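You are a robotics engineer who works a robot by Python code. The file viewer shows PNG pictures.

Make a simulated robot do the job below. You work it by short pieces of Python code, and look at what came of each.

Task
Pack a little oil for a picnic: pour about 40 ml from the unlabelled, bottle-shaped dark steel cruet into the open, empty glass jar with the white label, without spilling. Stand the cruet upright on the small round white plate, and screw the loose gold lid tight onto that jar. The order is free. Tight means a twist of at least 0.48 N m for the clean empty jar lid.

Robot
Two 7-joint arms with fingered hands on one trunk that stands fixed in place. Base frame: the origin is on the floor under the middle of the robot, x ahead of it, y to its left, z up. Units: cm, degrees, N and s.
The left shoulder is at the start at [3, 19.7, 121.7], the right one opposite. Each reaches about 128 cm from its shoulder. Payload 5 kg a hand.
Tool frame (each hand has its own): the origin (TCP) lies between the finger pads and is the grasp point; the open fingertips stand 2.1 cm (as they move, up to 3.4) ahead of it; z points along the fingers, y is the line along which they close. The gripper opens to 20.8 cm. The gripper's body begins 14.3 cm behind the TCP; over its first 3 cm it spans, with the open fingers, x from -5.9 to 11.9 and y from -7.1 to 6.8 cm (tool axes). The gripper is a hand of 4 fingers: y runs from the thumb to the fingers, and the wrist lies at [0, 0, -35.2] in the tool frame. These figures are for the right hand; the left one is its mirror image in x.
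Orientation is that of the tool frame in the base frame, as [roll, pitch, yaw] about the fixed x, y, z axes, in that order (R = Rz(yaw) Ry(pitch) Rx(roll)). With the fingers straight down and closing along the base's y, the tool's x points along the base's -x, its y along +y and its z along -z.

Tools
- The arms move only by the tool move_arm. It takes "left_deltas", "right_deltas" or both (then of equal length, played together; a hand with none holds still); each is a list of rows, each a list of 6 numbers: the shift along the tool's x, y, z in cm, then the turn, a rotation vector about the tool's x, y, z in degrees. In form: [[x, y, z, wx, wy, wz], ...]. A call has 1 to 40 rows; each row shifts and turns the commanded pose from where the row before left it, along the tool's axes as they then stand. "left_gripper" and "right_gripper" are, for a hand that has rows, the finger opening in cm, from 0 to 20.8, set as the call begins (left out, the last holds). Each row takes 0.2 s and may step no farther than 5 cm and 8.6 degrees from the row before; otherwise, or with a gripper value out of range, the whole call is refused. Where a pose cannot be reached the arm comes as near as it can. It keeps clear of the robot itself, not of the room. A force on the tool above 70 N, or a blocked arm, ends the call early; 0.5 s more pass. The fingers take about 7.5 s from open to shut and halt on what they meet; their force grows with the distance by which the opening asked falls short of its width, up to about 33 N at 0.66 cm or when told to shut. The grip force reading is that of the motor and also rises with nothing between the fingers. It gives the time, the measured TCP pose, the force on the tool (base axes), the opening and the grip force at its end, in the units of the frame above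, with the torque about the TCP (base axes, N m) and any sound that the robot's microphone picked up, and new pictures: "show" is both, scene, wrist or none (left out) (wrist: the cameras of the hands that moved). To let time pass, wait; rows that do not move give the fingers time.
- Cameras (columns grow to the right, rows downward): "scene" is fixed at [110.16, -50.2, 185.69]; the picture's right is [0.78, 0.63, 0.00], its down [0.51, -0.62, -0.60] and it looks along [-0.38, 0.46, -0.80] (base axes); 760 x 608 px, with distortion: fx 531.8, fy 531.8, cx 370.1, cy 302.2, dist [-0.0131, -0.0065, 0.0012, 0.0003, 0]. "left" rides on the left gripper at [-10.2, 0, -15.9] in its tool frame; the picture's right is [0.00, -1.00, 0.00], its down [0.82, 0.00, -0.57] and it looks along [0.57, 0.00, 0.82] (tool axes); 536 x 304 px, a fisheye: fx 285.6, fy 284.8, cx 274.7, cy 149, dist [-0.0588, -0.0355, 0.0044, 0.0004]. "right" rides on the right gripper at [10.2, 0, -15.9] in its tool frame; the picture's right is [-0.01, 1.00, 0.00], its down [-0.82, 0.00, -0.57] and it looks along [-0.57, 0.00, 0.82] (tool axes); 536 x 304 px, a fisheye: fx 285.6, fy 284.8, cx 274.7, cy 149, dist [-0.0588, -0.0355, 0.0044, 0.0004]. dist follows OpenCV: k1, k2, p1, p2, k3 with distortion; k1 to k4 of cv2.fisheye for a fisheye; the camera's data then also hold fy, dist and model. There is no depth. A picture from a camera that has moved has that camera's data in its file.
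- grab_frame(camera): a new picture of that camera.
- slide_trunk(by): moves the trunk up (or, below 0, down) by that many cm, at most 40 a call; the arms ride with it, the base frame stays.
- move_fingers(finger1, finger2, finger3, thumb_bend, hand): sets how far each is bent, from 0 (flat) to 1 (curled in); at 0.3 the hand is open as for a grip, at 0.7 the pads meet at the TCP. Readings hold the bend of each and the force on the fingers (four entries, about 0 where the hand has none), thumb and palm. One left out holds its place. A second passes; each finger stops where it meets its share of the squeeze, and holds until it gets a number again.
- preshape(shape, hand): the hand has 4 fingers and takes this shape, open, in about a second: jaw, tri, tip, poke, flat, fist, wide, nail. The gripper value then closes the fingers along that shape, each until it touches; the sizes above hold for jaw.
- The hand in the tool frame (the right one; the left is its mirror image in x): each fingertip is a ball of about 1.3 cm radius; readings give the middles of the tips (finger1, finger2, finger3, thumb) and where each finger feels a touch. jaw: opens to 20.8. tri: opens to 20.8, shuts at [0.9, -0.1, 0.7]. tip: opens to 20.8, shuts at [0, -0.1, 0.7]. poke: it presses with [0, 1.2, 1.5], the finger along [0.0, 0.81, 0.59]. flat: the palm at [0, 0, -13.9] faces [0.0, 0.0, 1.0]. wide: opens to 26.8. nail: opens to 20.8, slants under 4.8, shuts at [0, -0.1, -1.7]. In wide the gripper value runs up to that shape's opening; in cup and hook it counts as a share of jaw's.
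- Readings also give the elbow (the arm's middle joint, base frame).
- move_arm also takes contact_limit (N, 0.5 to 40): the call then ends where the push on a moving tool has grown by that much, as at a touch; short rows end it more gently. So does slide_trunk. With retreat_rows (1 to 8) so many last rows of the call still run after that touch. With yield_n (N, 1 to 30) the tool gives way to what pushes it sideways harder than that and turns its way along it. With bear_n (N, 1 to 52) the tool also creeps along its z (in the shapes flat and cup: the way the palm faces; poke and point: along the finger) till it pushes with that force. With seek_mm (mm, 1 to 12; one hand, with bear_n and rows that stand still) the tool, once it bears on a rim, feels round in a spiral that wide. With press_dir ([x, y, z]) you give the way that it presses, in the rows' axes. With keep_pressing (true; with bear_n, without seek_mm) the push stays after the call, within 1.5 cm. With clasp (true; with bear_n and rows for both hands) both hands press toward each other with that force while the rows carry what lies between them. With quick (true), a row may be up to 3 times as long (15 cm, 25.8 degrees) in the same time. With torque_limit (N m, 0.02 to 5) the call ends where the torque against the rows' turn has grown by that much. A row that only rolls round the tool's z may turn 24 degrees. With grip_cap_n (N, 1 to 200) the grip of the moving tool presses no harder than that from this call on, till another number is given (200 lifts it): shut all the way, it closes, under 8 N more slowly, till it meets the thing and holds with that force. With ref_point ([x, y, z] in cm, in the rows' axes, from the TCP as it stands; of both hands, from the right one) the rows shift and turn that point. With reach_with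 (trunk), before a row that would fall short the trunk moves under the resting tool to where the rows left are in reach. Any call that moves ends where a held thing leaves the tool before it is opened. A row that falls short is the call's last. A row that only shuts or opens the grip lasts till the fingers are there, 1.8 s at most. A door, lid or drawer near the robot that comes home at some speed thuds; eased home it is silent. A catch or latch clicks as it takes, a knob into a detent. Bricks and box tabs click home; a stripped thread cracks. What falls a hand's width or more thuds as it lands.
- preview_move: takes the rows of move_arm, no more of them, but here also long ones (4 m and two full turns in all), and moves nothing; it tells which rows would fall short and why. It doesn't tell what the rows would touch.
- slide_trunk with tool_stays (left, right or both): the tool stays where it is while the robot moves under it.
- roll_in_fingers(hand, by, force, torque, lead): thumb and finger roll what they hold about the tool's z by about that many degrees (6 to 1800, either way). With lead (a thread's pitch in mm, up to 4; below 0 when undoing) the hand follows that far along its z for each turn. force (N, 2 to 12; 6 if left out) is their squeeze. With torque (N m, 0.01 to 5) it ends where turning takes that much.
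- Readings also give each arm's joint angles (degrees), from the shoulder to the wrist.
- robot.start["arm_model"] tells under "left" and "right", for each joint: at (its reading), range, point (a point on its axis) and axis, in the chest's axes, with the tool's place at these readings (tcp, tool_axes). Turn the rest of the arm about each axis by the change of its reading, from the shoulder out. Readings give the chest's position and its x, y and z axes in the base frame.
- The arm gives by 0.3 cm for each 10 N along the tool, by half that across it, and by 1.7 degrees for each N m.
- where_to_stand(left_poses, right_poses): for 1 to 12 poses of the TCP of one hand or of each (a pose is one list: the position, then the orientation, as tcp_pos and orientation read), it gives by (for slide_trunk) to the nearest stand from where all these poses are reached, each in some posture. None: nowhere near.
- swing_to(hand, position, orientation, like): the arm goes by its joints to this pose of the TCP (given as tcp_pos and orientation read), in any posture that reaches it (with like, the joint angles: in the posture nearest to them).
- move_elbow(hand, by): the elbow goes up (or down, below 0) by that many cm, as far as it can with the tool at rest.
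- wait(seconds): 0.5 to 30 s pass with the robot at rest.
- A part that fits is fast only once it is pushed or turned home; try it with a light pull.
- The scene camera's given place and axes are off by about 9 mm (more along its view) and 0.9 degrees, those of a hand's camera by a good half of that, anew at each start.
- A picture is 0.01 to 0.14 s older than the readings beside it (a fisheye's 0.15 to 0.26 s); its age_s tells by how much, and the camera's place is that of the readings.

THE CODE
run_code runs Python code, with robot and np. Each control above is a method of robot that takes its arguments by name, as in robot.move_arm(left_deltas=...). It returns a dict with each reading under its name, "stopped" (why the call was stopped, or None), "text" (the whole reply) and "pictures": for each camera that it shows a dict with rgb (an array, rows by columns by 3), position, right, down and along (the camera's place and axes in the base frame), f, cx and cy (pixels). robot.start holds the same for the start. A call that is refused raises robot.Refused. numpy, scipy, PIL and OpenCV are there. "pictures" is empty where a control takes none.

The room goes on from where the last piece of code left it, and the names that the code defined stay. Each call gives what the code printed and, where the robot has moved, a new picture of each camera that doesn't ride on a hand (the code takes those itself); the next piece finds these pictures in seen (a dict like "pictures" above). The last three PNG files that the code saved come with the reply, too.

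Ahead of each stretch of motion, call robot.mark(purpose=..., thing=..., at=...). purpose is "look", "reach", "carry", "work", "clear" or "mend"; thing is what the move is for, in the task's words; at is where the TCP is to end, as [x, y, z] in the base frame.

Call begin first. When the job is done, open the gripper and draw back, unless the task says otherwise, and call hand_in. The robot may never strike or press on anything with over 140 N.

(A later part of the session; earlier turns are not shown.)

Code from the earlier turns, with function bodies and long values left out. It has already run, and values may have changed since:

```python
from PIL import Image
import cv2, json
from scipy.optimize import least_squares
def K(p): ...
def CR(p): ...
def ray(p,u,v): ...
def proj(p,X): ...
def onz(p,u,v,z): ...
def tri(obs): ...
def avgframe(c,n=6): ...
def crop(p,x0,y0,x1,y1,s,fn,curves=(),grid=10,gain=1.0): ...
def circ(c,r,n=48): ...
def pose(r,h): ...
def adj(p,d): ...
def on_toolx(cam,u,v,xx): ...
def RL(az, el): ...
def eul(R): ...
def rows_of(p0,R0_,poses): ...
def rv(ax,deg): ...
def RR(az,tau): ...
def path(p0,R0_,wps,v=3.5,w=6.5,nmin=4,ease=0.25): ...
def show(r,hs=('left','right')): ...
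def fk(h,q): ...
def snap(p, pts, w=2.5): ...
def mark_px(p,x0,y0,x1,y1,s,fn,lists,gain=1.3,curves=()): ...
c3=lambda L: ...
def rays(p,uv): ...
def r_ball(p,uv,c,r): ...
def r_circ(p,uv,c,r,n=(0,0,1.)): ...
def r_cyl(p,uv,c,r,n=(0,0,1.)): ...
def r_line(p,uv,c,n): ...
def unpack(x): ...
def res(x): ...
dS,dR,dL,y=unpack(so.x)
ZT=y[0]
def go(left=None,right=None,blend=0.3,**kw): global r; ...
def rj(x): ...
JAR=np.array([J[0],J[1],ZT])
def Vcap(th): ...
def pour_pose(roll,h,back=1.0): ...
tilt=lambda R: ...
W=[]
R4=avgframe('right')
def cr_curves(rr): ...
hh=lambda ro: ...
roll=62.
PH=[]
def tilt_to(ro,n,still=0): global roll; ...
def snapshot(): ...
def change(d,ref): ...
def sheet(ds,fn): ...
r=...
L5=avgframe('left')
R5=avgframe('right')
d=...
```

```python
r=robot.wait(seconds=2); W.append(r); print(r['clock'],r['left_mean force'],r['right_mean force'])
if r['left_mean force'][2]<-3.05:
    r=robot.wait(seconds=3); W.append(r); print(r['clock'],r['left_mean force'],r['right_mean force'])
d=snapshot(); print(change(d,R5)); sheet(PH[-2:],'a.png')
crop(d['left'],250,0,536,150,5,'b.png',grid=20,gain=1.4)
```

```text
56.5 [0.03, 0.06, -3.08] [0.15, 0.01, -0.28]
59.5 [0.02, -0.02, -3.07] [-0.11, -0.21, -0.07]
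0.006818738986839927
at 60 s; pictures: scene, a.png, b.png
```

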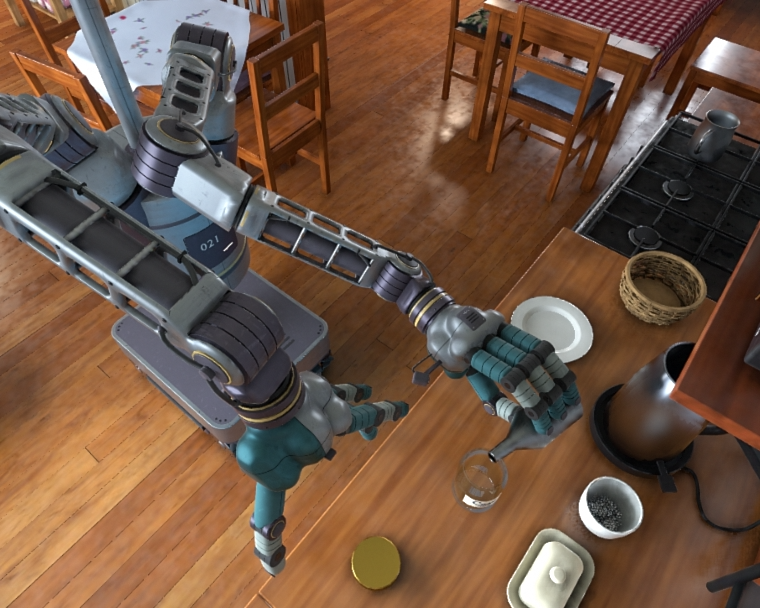

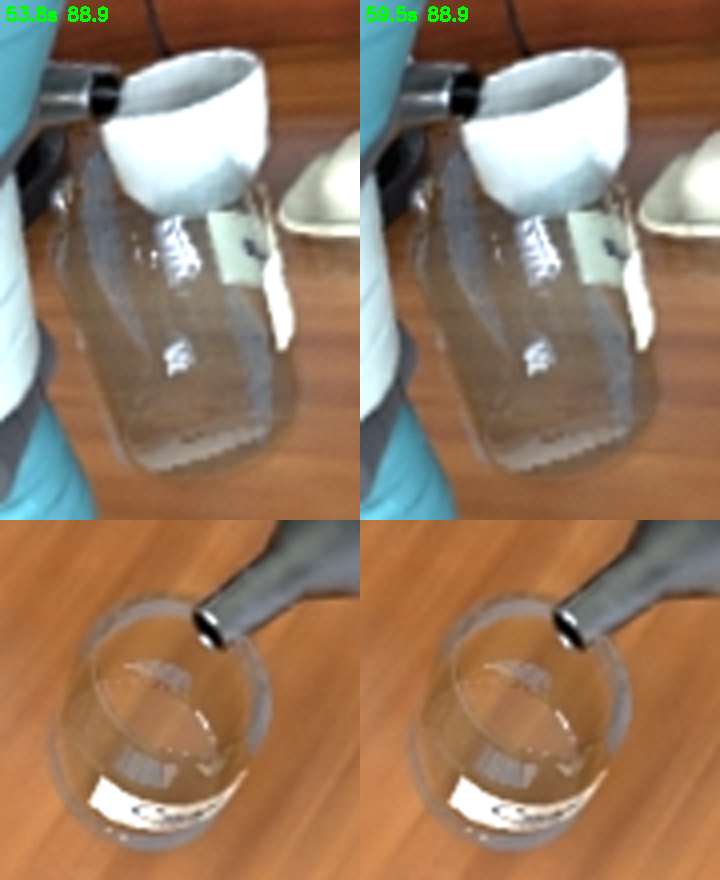

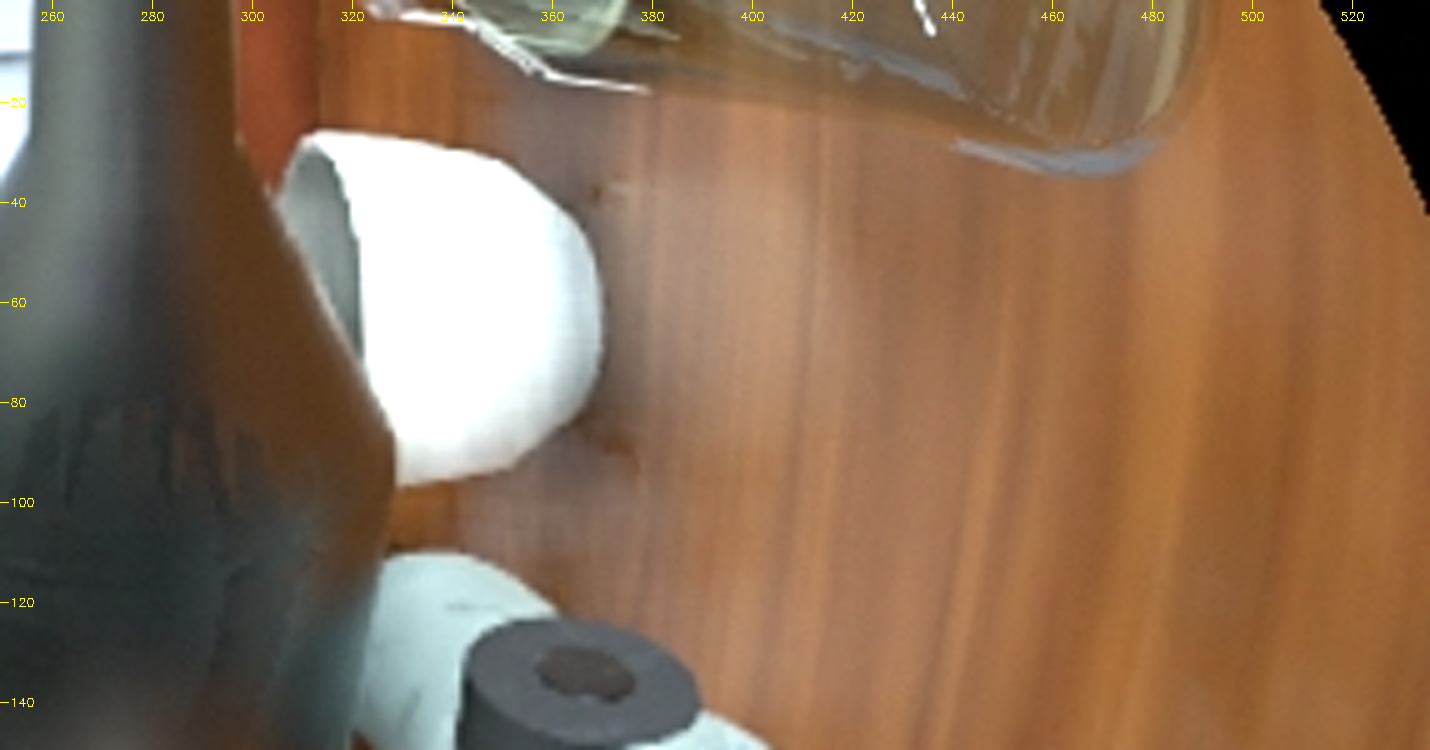

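```python
R6=avgframe('right'); S6=avgframe('scene')
while roll<95 and change(d,R5)<0.025:
    d=tilt_to(roll+1,3,1); print(d['t'],d['tilt'],change(d,R5),r.get('left_ft_force'))
sheet(PH[-4:],'a.png')
```

```text
left err [-0.01 -0.08 -0.02] [-0.29  0.04 -0.16]
60.4 89.68125223903253 0.010178094837305652 [0.2, -0.6, -3.1]
left err [ 0.11 -0.04  0.1 ] [ 0.   -0.11  0.07]
61.9 90.98246083952586 0.01680358930245953 [0.7, 0.6, -2.7]
left err [0.07 0.02 0.01] [ 0.03 -0.01  0.12]
63.2 91.95866123816218 0.06146561663599608 [-0.1, 0.0, -3.5]
at 64 s; pictures: scene, a.png
```

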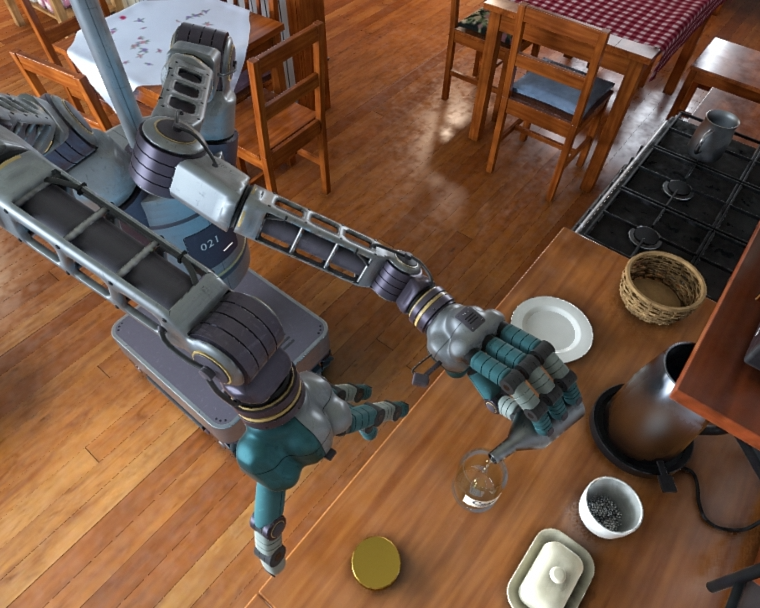

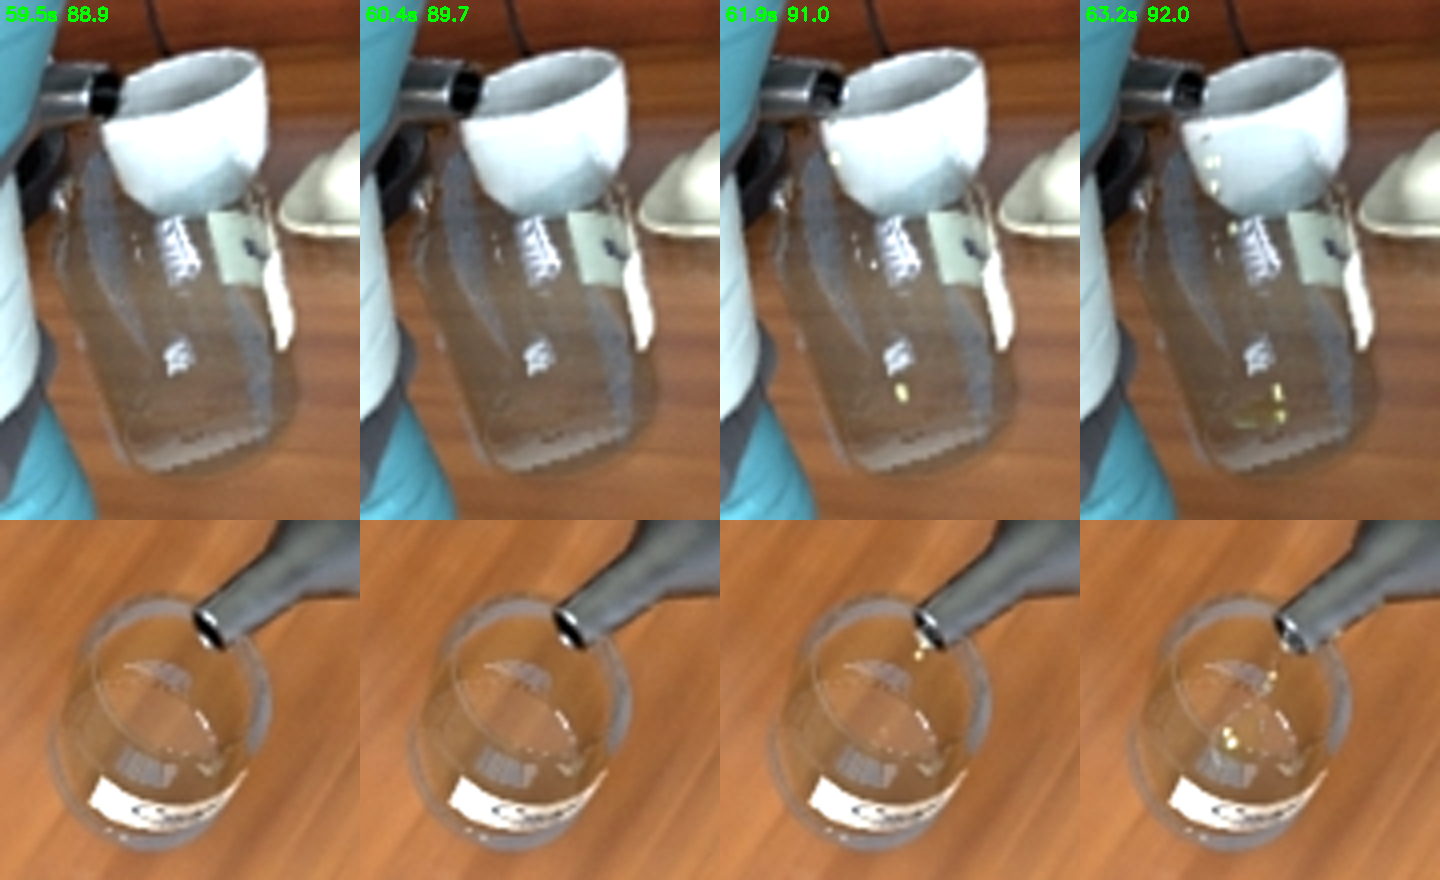

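```python
for i in range(3):
    r=robot.wait(seconds=1.5); W.append(r); print(r['clock'],r['left_mean force'],r['right_mean force']); d=snapshot()
sheet(PH[-4:],'a.png')
crop(d['left'],380,0,520,60,10,'b.png',grid=10,gain=1.4)
crop(d['right'],355,130,440,200,12,'c.png',grid=10,gain=1.6)
```

```text
67.3 [-0.08, 0.3, -2.87] [0.09, 0.03, -0.09]
69.3 [0.18, -0.04, -2.88] [0.04, 0.17, -0.25]
71.2 [0.03, 0.03, -3.02] [-0.16, -0.08, -0.01]
at 72 s; pictures: scene, a.png, b.png, c.png
```

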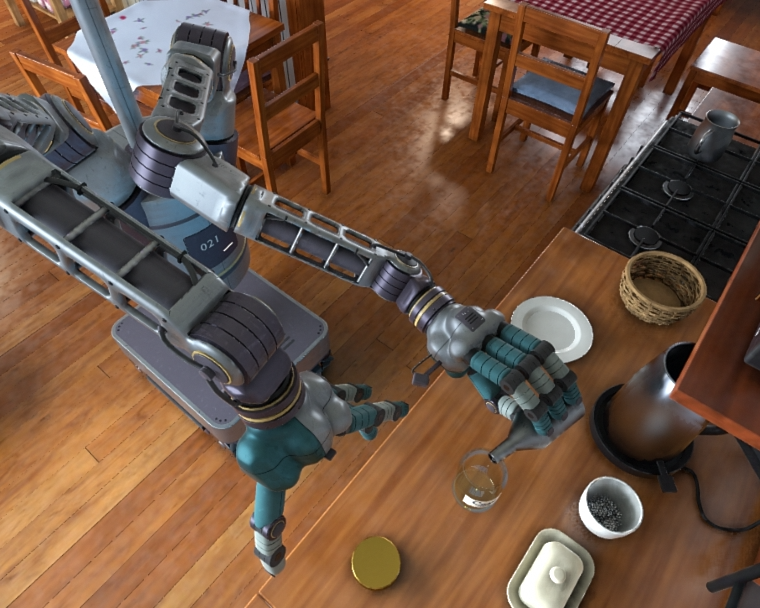

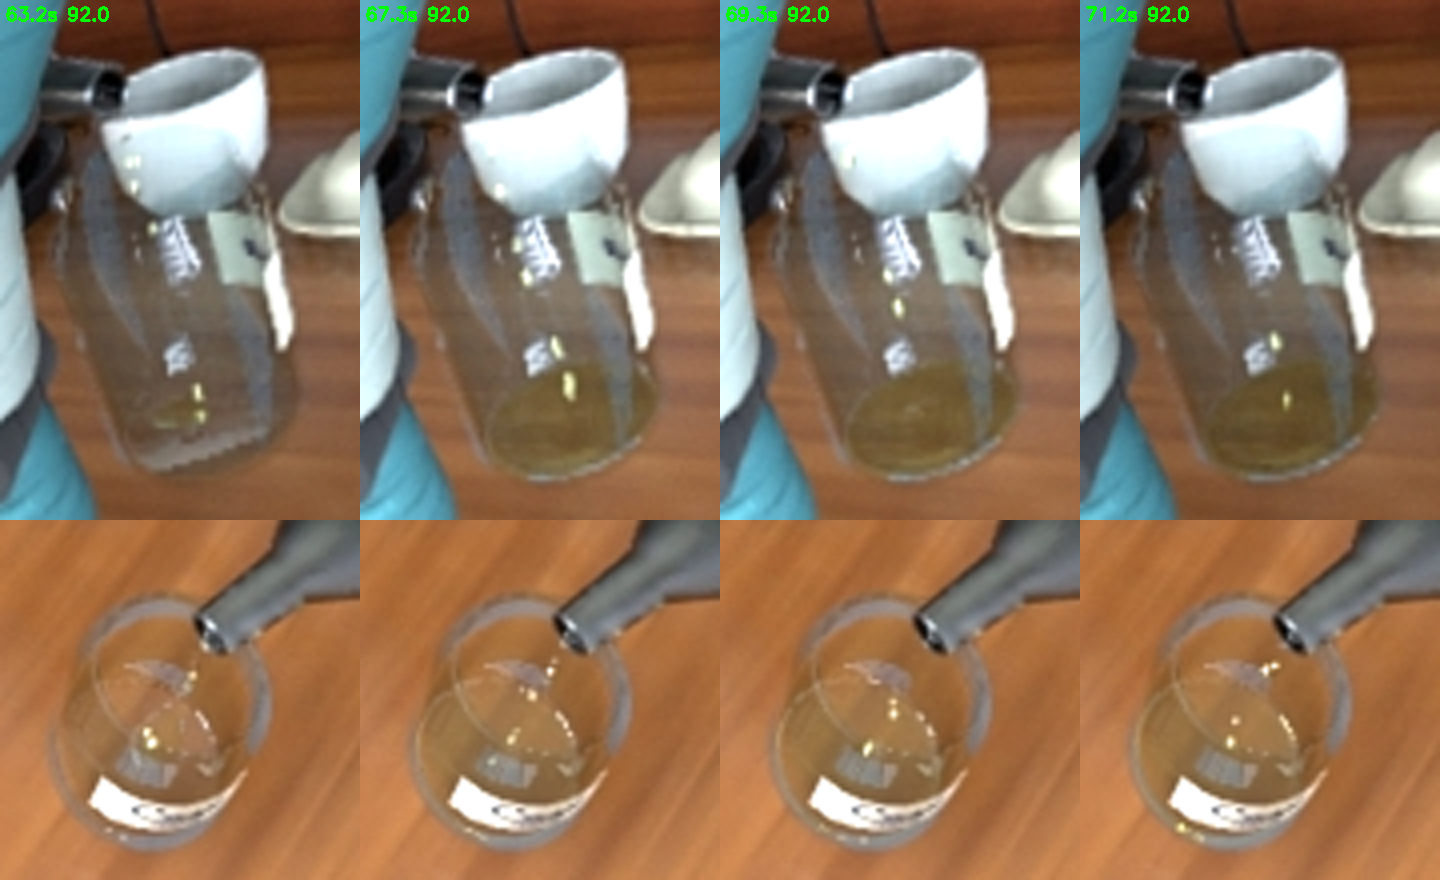

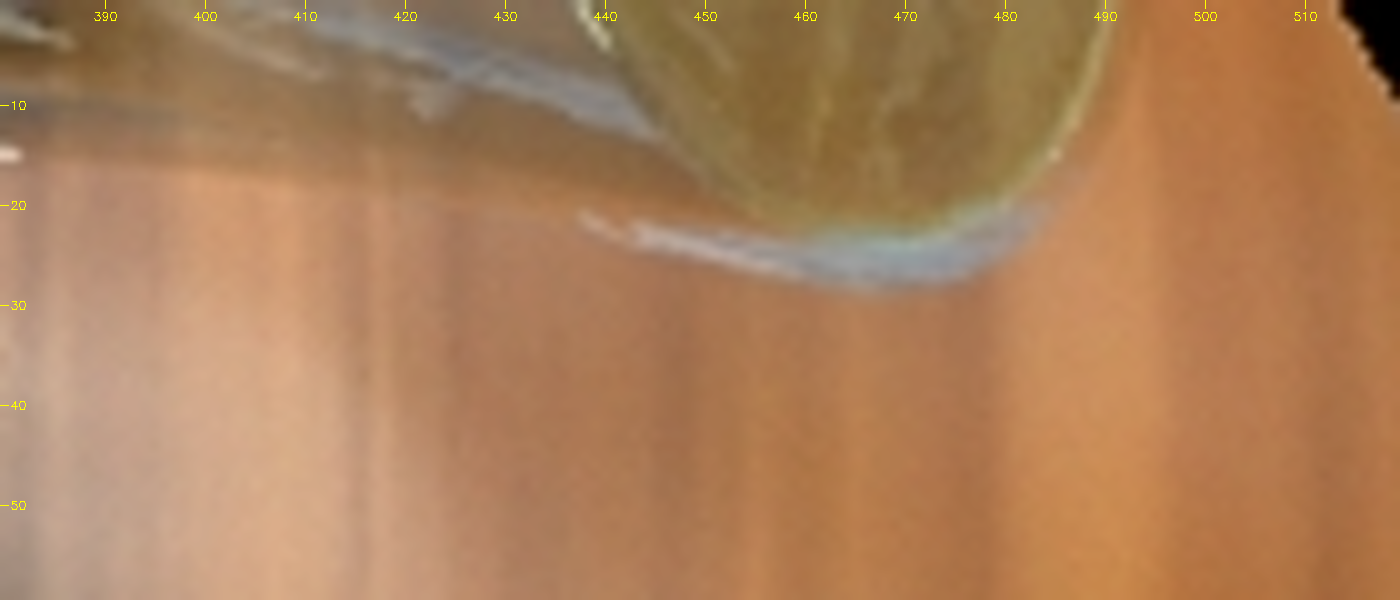

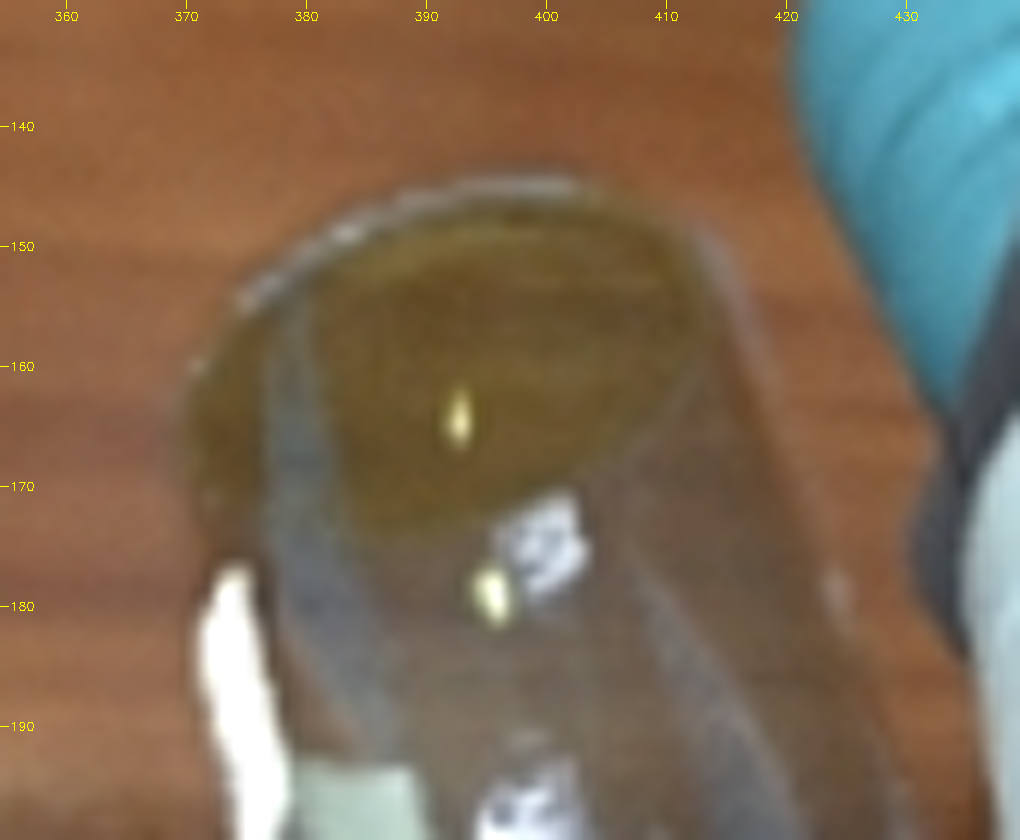

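```python
from scipy.ndimage import map_coordinates, gaussian_filter
from scipy.special import erf
from scipy.optimize import curve_fit
def oilmap(p,ref,box):
    a=p['rgb'].astype(float)+3; b=ref['rgb'].astype(float)+3
    e=np.log(a[...,1]/a[...,2])-np.log(b[...,1]/b[...,2]); return e-np.median(e[box])
def edge_pts(p,cam,e,angs,r0=2.4,r1=5.6,z=.6):
    out=[]
    for a in angs:
        rr=np.linspace(r0,r1,50); X=JAR+[0,0,z]+rr[:,None]*[np.cos(np.radians(a)),np.sin(np.radians(a)),0]; q=proj(cam,X)
        v=map_coordinates(e,[q[:,1],q[:,0]],order=1)
        try:
            pp,_=curve_fit(lambda x,A,m,s:A*.5*(1-erf((x-m)/s)),rr,v,[v[:10].mean(),3.7,.3],maxfev=400)
            out.append([np.interp(pp[1],rr,q[:,0]),np.interp(pp[1],rr,q[:,1])])
        except Exception: pass
    return np.array(out)
R6c=adj(R6,dR); S6c=adj(S6,dS)
def level(d,verbose=True):
    e=oilmap(d['right'],R6,np.s_[120:190,330:365])
    far=edge_pts(d['right'],R6c,e,np.arange(-10,80,4),r1=6.5); allp=edge_pts(d['right'],R6c,e,np.arange(-56,125,4))
    f=least_squares(lambda x:r_circ(R6c,allp,JAR+[-.57*x[2],.82*x[2],x[0]],x[1]),[.6,3.5,0],loss='soft_l1',f_scale=.3).x
    # how far the far edge lies from the axis, as seen on the plane z=0.6
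    fe=np.median([np.linalg.norm((onz(R6c,u,v,ZT+.6)-JAR)[:2]) for u,v in far])
    es=oilmap(d['scene'],S6,np.s_[520:560,420:480]); sp=edge_pts(d['scene'],S6c,es,np.arange(20,250,5))
    fs=least_squares(lambda x:r_circ(S6c,sp,JAR+[x[0],x[1],.6],x[2]),[0,0,3.5],loss='soft_l1',f_scale=.3).x
    print('t',d['t'],'z,r,side',f.round(3).tolist(),'far',round(fe,3),'tint',round(float(np.median(e[155:168,385:405])),3),'scene',fs.round(3).tolist(),round(float(np.median(es[478:490,458:470])),3))
    return e,allp,es,sp
ims=[]
for d in PH[-3:]:
    e,allp,es,sp=level(d)
    ims.append(np.vstack([cv2.resize(np.clip(x*400+40,0,255).astype(np.uint8),None,fx=7,fy=7,interpolation=cv2.INTER_CUBIC) for x in(e[130:200,355:430],es[455:525,437:512])]))
Image.fromarray(np.hstack(ims)).save('a.png')
mark_px(d['right'],355,130,440,200,12,'b.png',[allp],gain=1.6)
print(R6c['position'],JAR)
```

```text
t 67.3 z,r,side [0.382, 3.332, -0.11] far 3.029 tint 0.302 scene [0.18, -0.282, 3.347] 0.052
t 69.3 z,r,side [0.258, 3.568, -0.01] far 3.074 tint 0.323 scene [0.038, -0.207, 3.299] 0.077
code22:14: OptimizeWarning: Covariance of the parameters could not be estimated
  pp,_=curve_fit(lambda x,A,m,s:A*.5*(1-erf((x-m)/s)),rr,v,[v[:10].mean(),3.7,.3],maxfev=400)
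t 71.2 z,r,side [0.251, 3.711, -0.015] far 3.221 tint 0.361 scene [-0.085, -0.148, 3.369] 0.084
[ 76.43 -35.52 117.46] [106.   -14.83  92.01]
at 72 s; pictures: a.png, b.png
```

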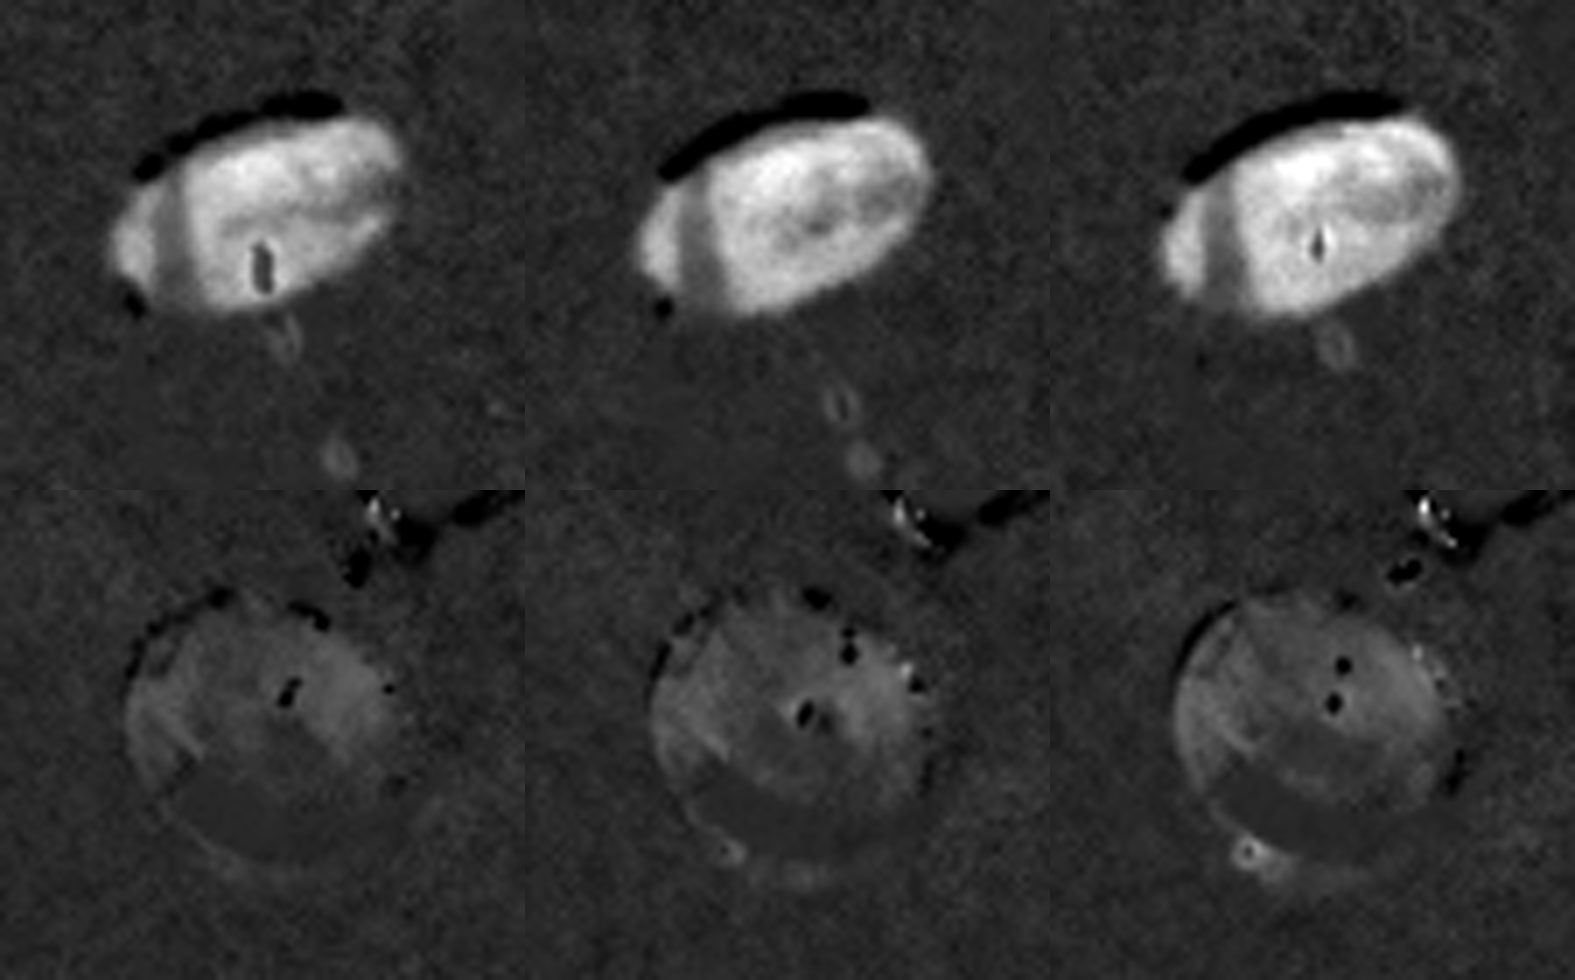

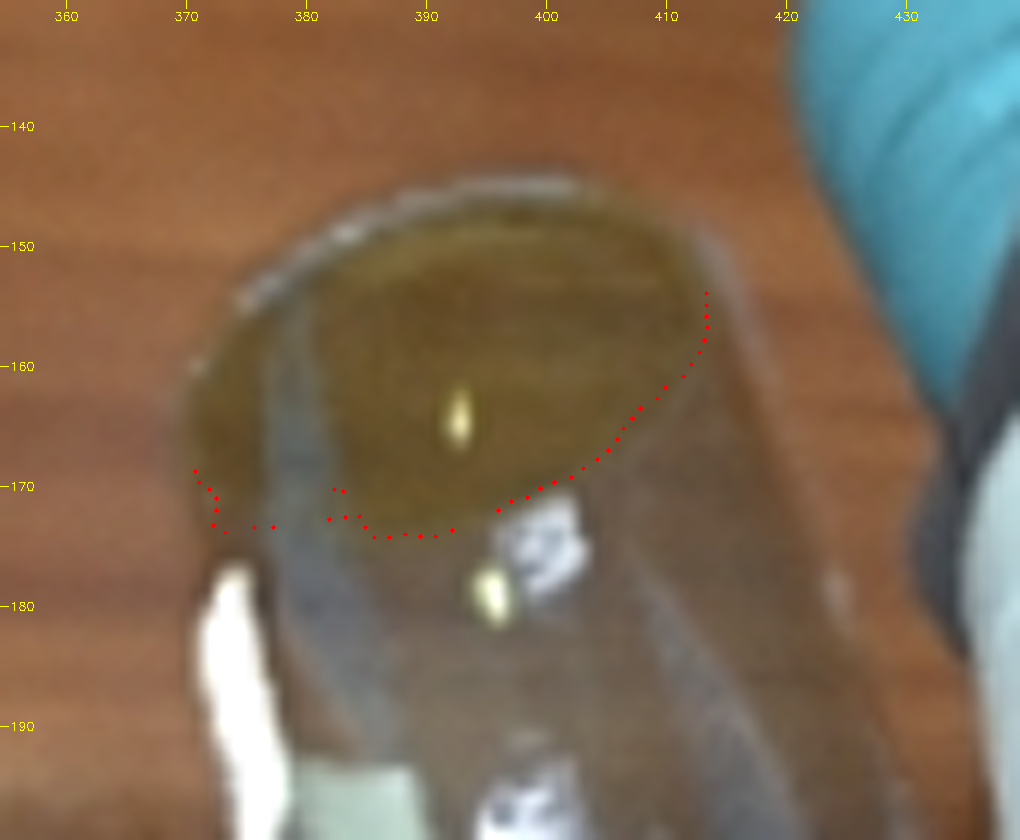

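```python
import warnings; warnings.filterwarnings('ignore')
_rr=np.linspace(2.2,6.5,87); _ang=np.radians(np.r_[np.arange(0,22,3),np.arange(52,88,3)])
_q=np.array([proj(R6c,JAR+[0,0,.6]+_rr[:,None]*[np.cos(a),np.sin(a),0]) for a in _ang])
_zz=np.linspace(-.6,2.4,61)
_qz=np.array([proj(R6c,JAR+[3.6*np.cos(a),3.6*np.sin(a),0]+_zz[:,None]*[0,0,1.]) for a in _ang])
def zlev(p):
    e=oilmap(p,R6,np.s_[120:190,330:365]); v=np.median(map_coordinates(e,[_qz[...,1],_qz[...,0]],order=1),0)
    i=np.where(v>0.13)[0]; 
    if len(i)==0: return -1
    i=min(i[-1],59); return float(_zz[i]+.05*(v[i]-.13)/(v[i]-v[i+1]))
print([round(zlev(d['right']),3) for d in PH[-3:]])
z0=zlev(PH[-1]['right']); TR=[]
p=robot.grab_frame(camera='right')['pictures']['right']; print('now',zlev(p)); TR.append((74,p))
d=tilt_to(94.7,6); print(d['t'],d['tilt'],zlev(d['right'])); TR.append((d['t'],d['right']))
for i in range(9):
    r=robot.wait(seconds=.8); W.append(r); p=robot.grab_frame(camera='right')['pictures']['right']; TR.append((r['clock'],p)); z=zlev(p)
    print(r['clock'],r['left_mean force'][2],round(z,3))
    if z>z0+.62:
        d=tilt_to(88,3); print('tilted back'); break
d=snapshot(); sheet(PH[-3:],'a.png')
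crop(d['left'],380,0,520,60,10,'b.png',grid=10,gain=1.4)
crop(d['right'],355,130,440,200,12,'c.png',grid=10,gain=1.6)
_=level(d)
```

```text
[0.231, 0.332, 0.422]
now 0.539138719868976
left err [ 0.   -0.03  0.17] [-0.38 -0.17 -0.16]
75.5 93.2738003107836 0.6895812560243787
76.7 -3.09 0.834
77.7 -3.3 0.822
78.7 -3.05 0.929
79.7 -3.26 0.967
80.7 -2.79 0.993
81.7 -2.68 1.041
82.7 -2.7 1.075
left err [-0.08 -0.12 -0.01] [ 0.08 -0.02 -0.38]
tilted back
t 84.0 z,r,side [0.945, 3.639, -0.112] far 4.106 tint 0.436 scene [-0.104, 0.106, 3.948] -0.025
at 85 s; pictures: scene, a.png, b.png, c.png
```

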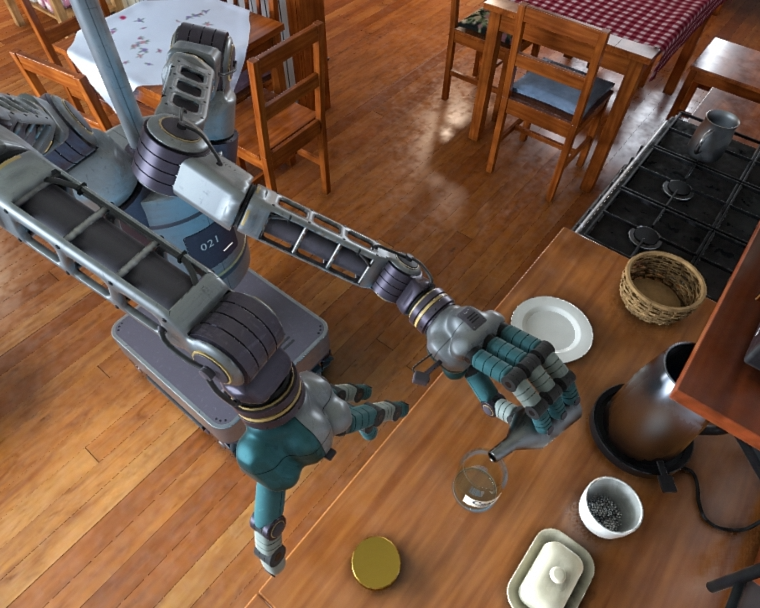

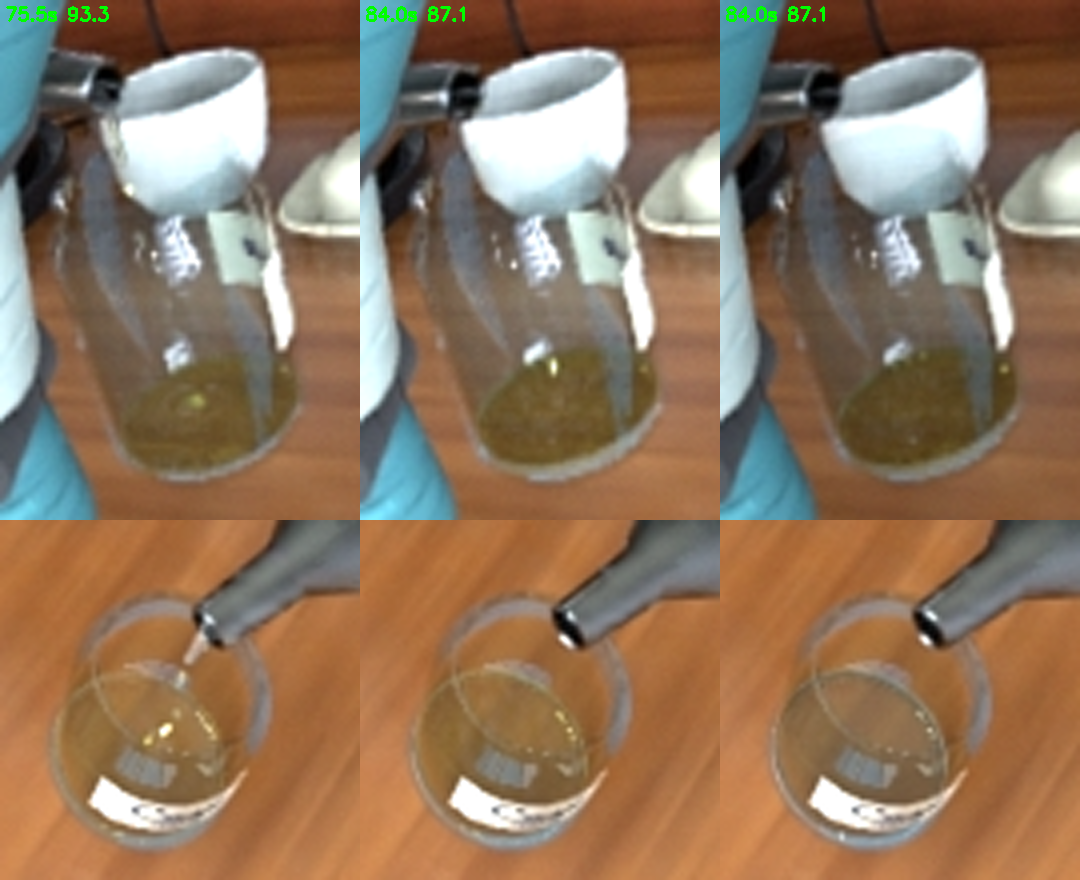

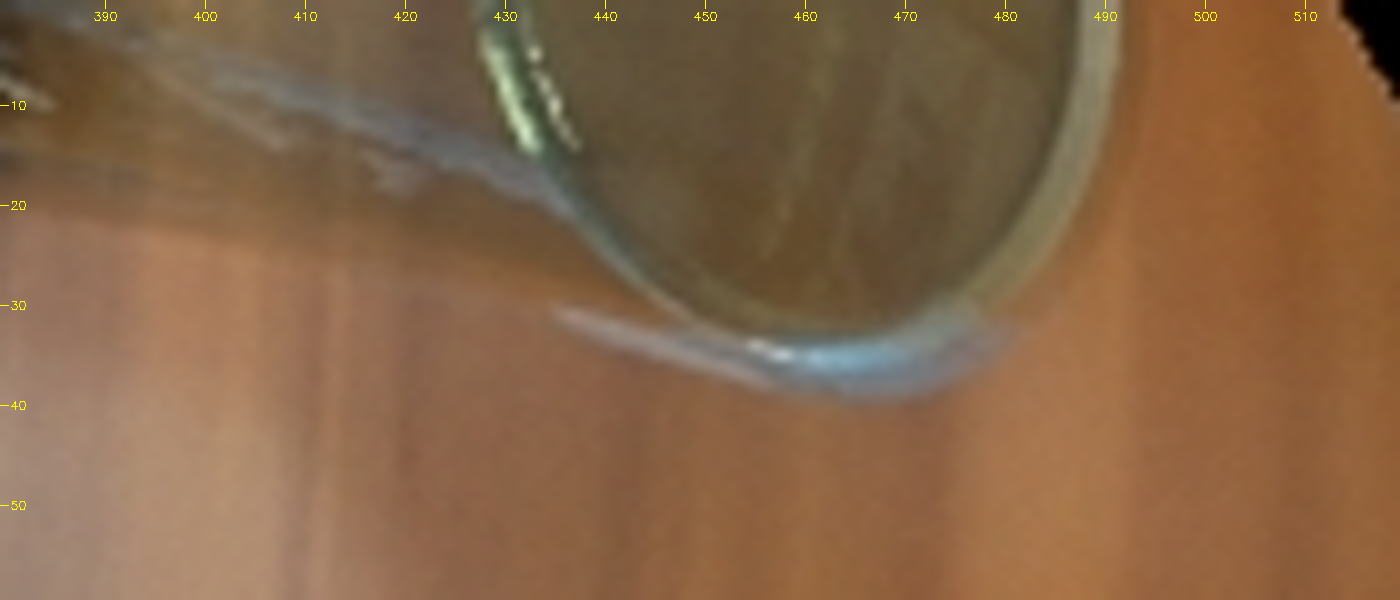

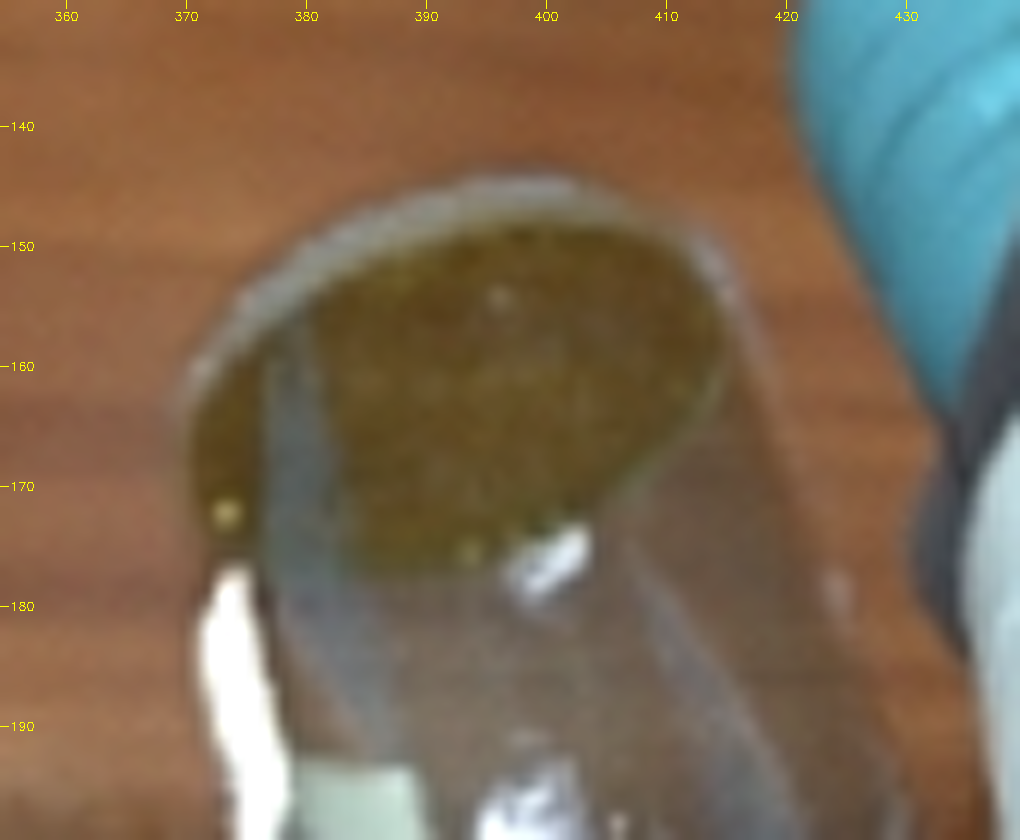

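```python
r=robot.wait(seconds=8); W.append(r); print(r['clock'],r['left_mean force'],r['right_mean force'])
r7=r; L7=avgframe('left',8); R7=avgframe('right',8); S7=avgframe('scene',8)
print(zlev(R7))
crop(L7,400,0,510,50,12,'a.png',grid=10,gain=1.6)
crop(R7,355,130,440,200,12,'b.png',grid=10,gain=1.8)
crop(S7,440,440,520,520,12,'c.png',grid=10,gain=1.4)
```

```text
92.5 [0.08, 0.07, -2.81] [0.0, 0.06, -0.05]
0.5099600534187521
at 93 s; pictures: scene, a.png, b.png, c.png
```

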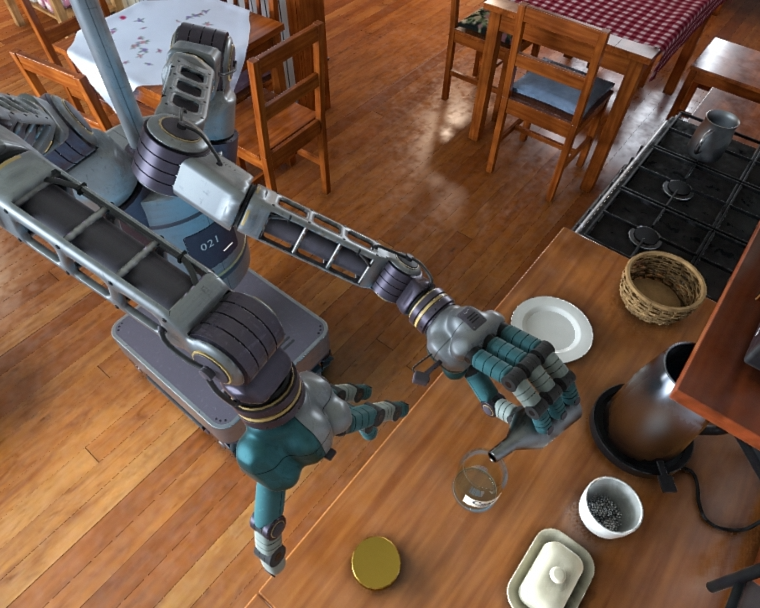

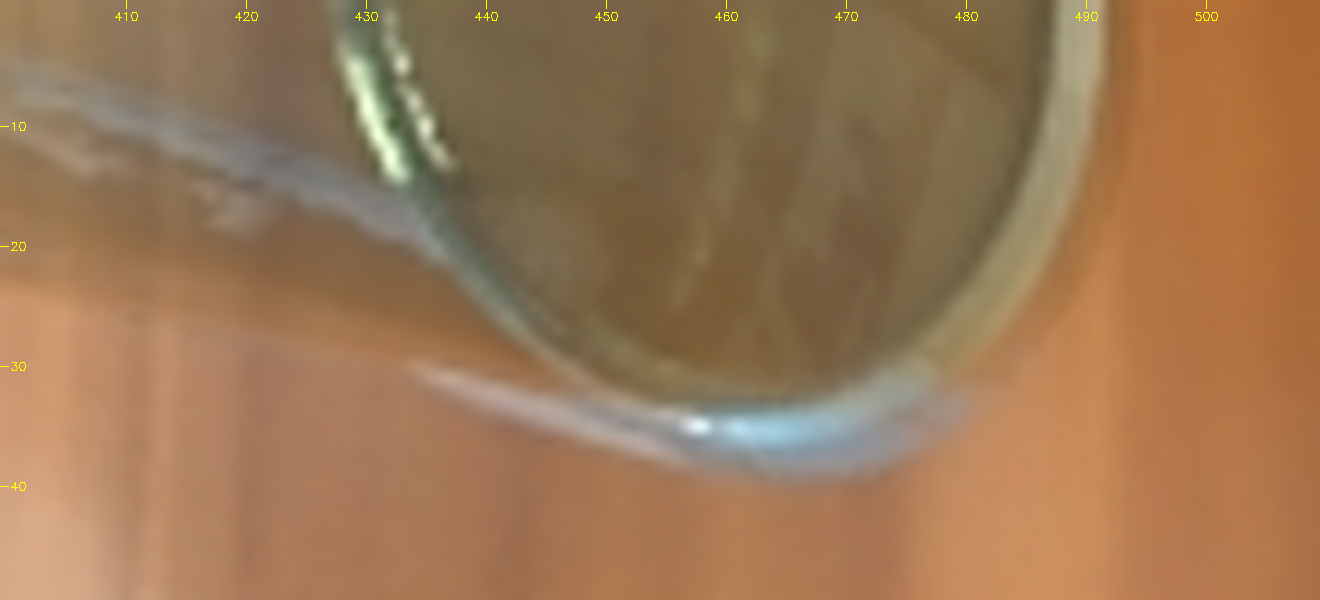

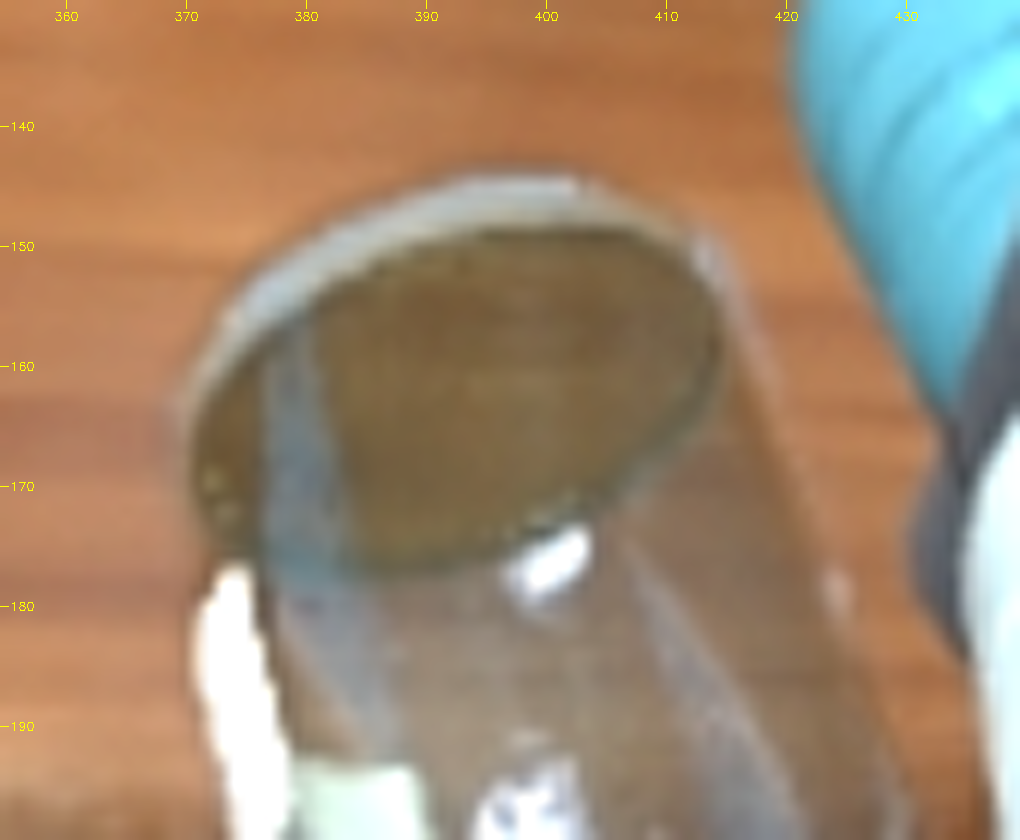

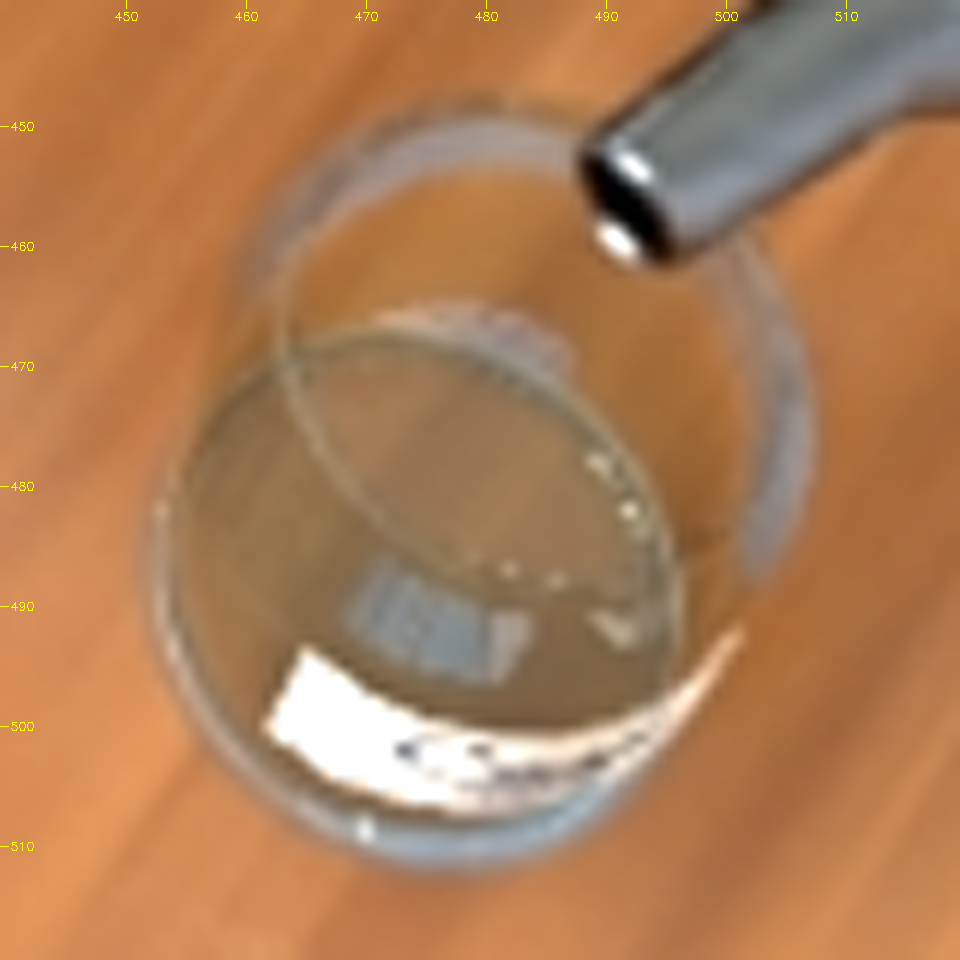

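```python
L7c,R7c,S7c=adj(L7,dL),adj(R7,dR),adj(S7,dS)
sR=np.vstack([snap(R7,[(372,163),(376,158),(380,154.5),(386,151),(392,149),(399,148.2),(406,148.8),(411,151.3),(414.5,156)],1),snap(R7,[(414.5,162),(411,167.5),(406,171.5)],1),snap(R7,[(394,177),(387,178.3),(380,178),(372.5,175),(370,170)],1)])
bR=snap(R7,[(375,153.7),(382,148.5),(386,146.5),(390,145),(398,143.8),(402,144)],1)
sL=np.vstack([snap(L7,[(427.2,1),(428,7),(431.3,15),(437,22),(444,28.5),(451,32.6)],.8),snap(L7,[(467,33),(474,29.5),(480,23.5),(484,16),(486.7,7),(487.3,1)],1)])
bL=snap(L7,[(491.7,1),(491.3,8),(489.5,16),(486,23.5),(481,29.7)],1)
sS=snap(S7,[(454,480),(457,474.5),(462,469.5),(469,467),(478,468),(486,472),(492,479),(495.3,488),(495,496)],.8); sS=np.vstack([sS,snap(S7,[(454,490),(456,496),(460,502),(465,506),(474,508.3)],.8)])
bS=snap(S7,[(459,504.5),(464,508.5),(472,511),(480,511.3),(487,508.5)],.8)
def depthfit(cam,s,b,rfix=None):
    f=least_squares(lambda x:r_circ(cam,s,JAR+[x[0],x[1],1.1],rfix or x[2]),[0,0,3.6]); x=f.x; rr=rfix or x[2]
    g_=least_squares(lambda h:r_circ(cam,b,JAR+[x[0],x[1],1.1-h[0]],rr),[.8]).x[0]
    v=cam['position']-JAR; e=np.degrees(np.arctan2(v[2]-.5,np.hypot(v[0],v[1])-3.6))
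    print('centre',x[:2],'r',round(rr,3),'band',round(g_,3),'elev',round(e,1),'rms',np.sqrt(np.mean(f.fun**2)).round(2))
depthfit(R7c,sR,bR); depthfit(L7c,sL,bL); depthfit(L7c,sL,bL,3.62); depthfit(S7c,sS,bS)
mark_px(L7,400,0,510,50,12,'a.png',[sL,bL],1.6); mark_px(R7,355,130,440,200,12,'b.png',[sR,bR],1.8)
ims=[cv2.resize(np.clip(p['rgb'][138:188,364:422]*1.8,0,255).astype(np.uint8),None,fx=6,fy=6,interpolation=cv2.INTER_CUBIC) for p in [R6]+[d['right'] for d in PH if 63<d['t']<72]+[p for t_,p in TR]]
Image.fromarray(np.vstack([np.hstack(ims[i:i+4]) for i in (0,4,8)])).save('c.png')
```

```text
centre [-0.02 -0.05] r 3.65 band 0.692 elev 37.5 rms 0.2
centre [ 0.14 -0.56] r 3.804 band 0.497 elev 52.8 rms 0.43
centre [ 0.09 -0.33] r 3.62 band 0.559 elev 52.8 rms 0.81
centre [-0.1  -0.02] r 3.66 band 1.097 elev 71.1 rms 0.43
at 93 s; pictures: a.png, b.png, c.png
```

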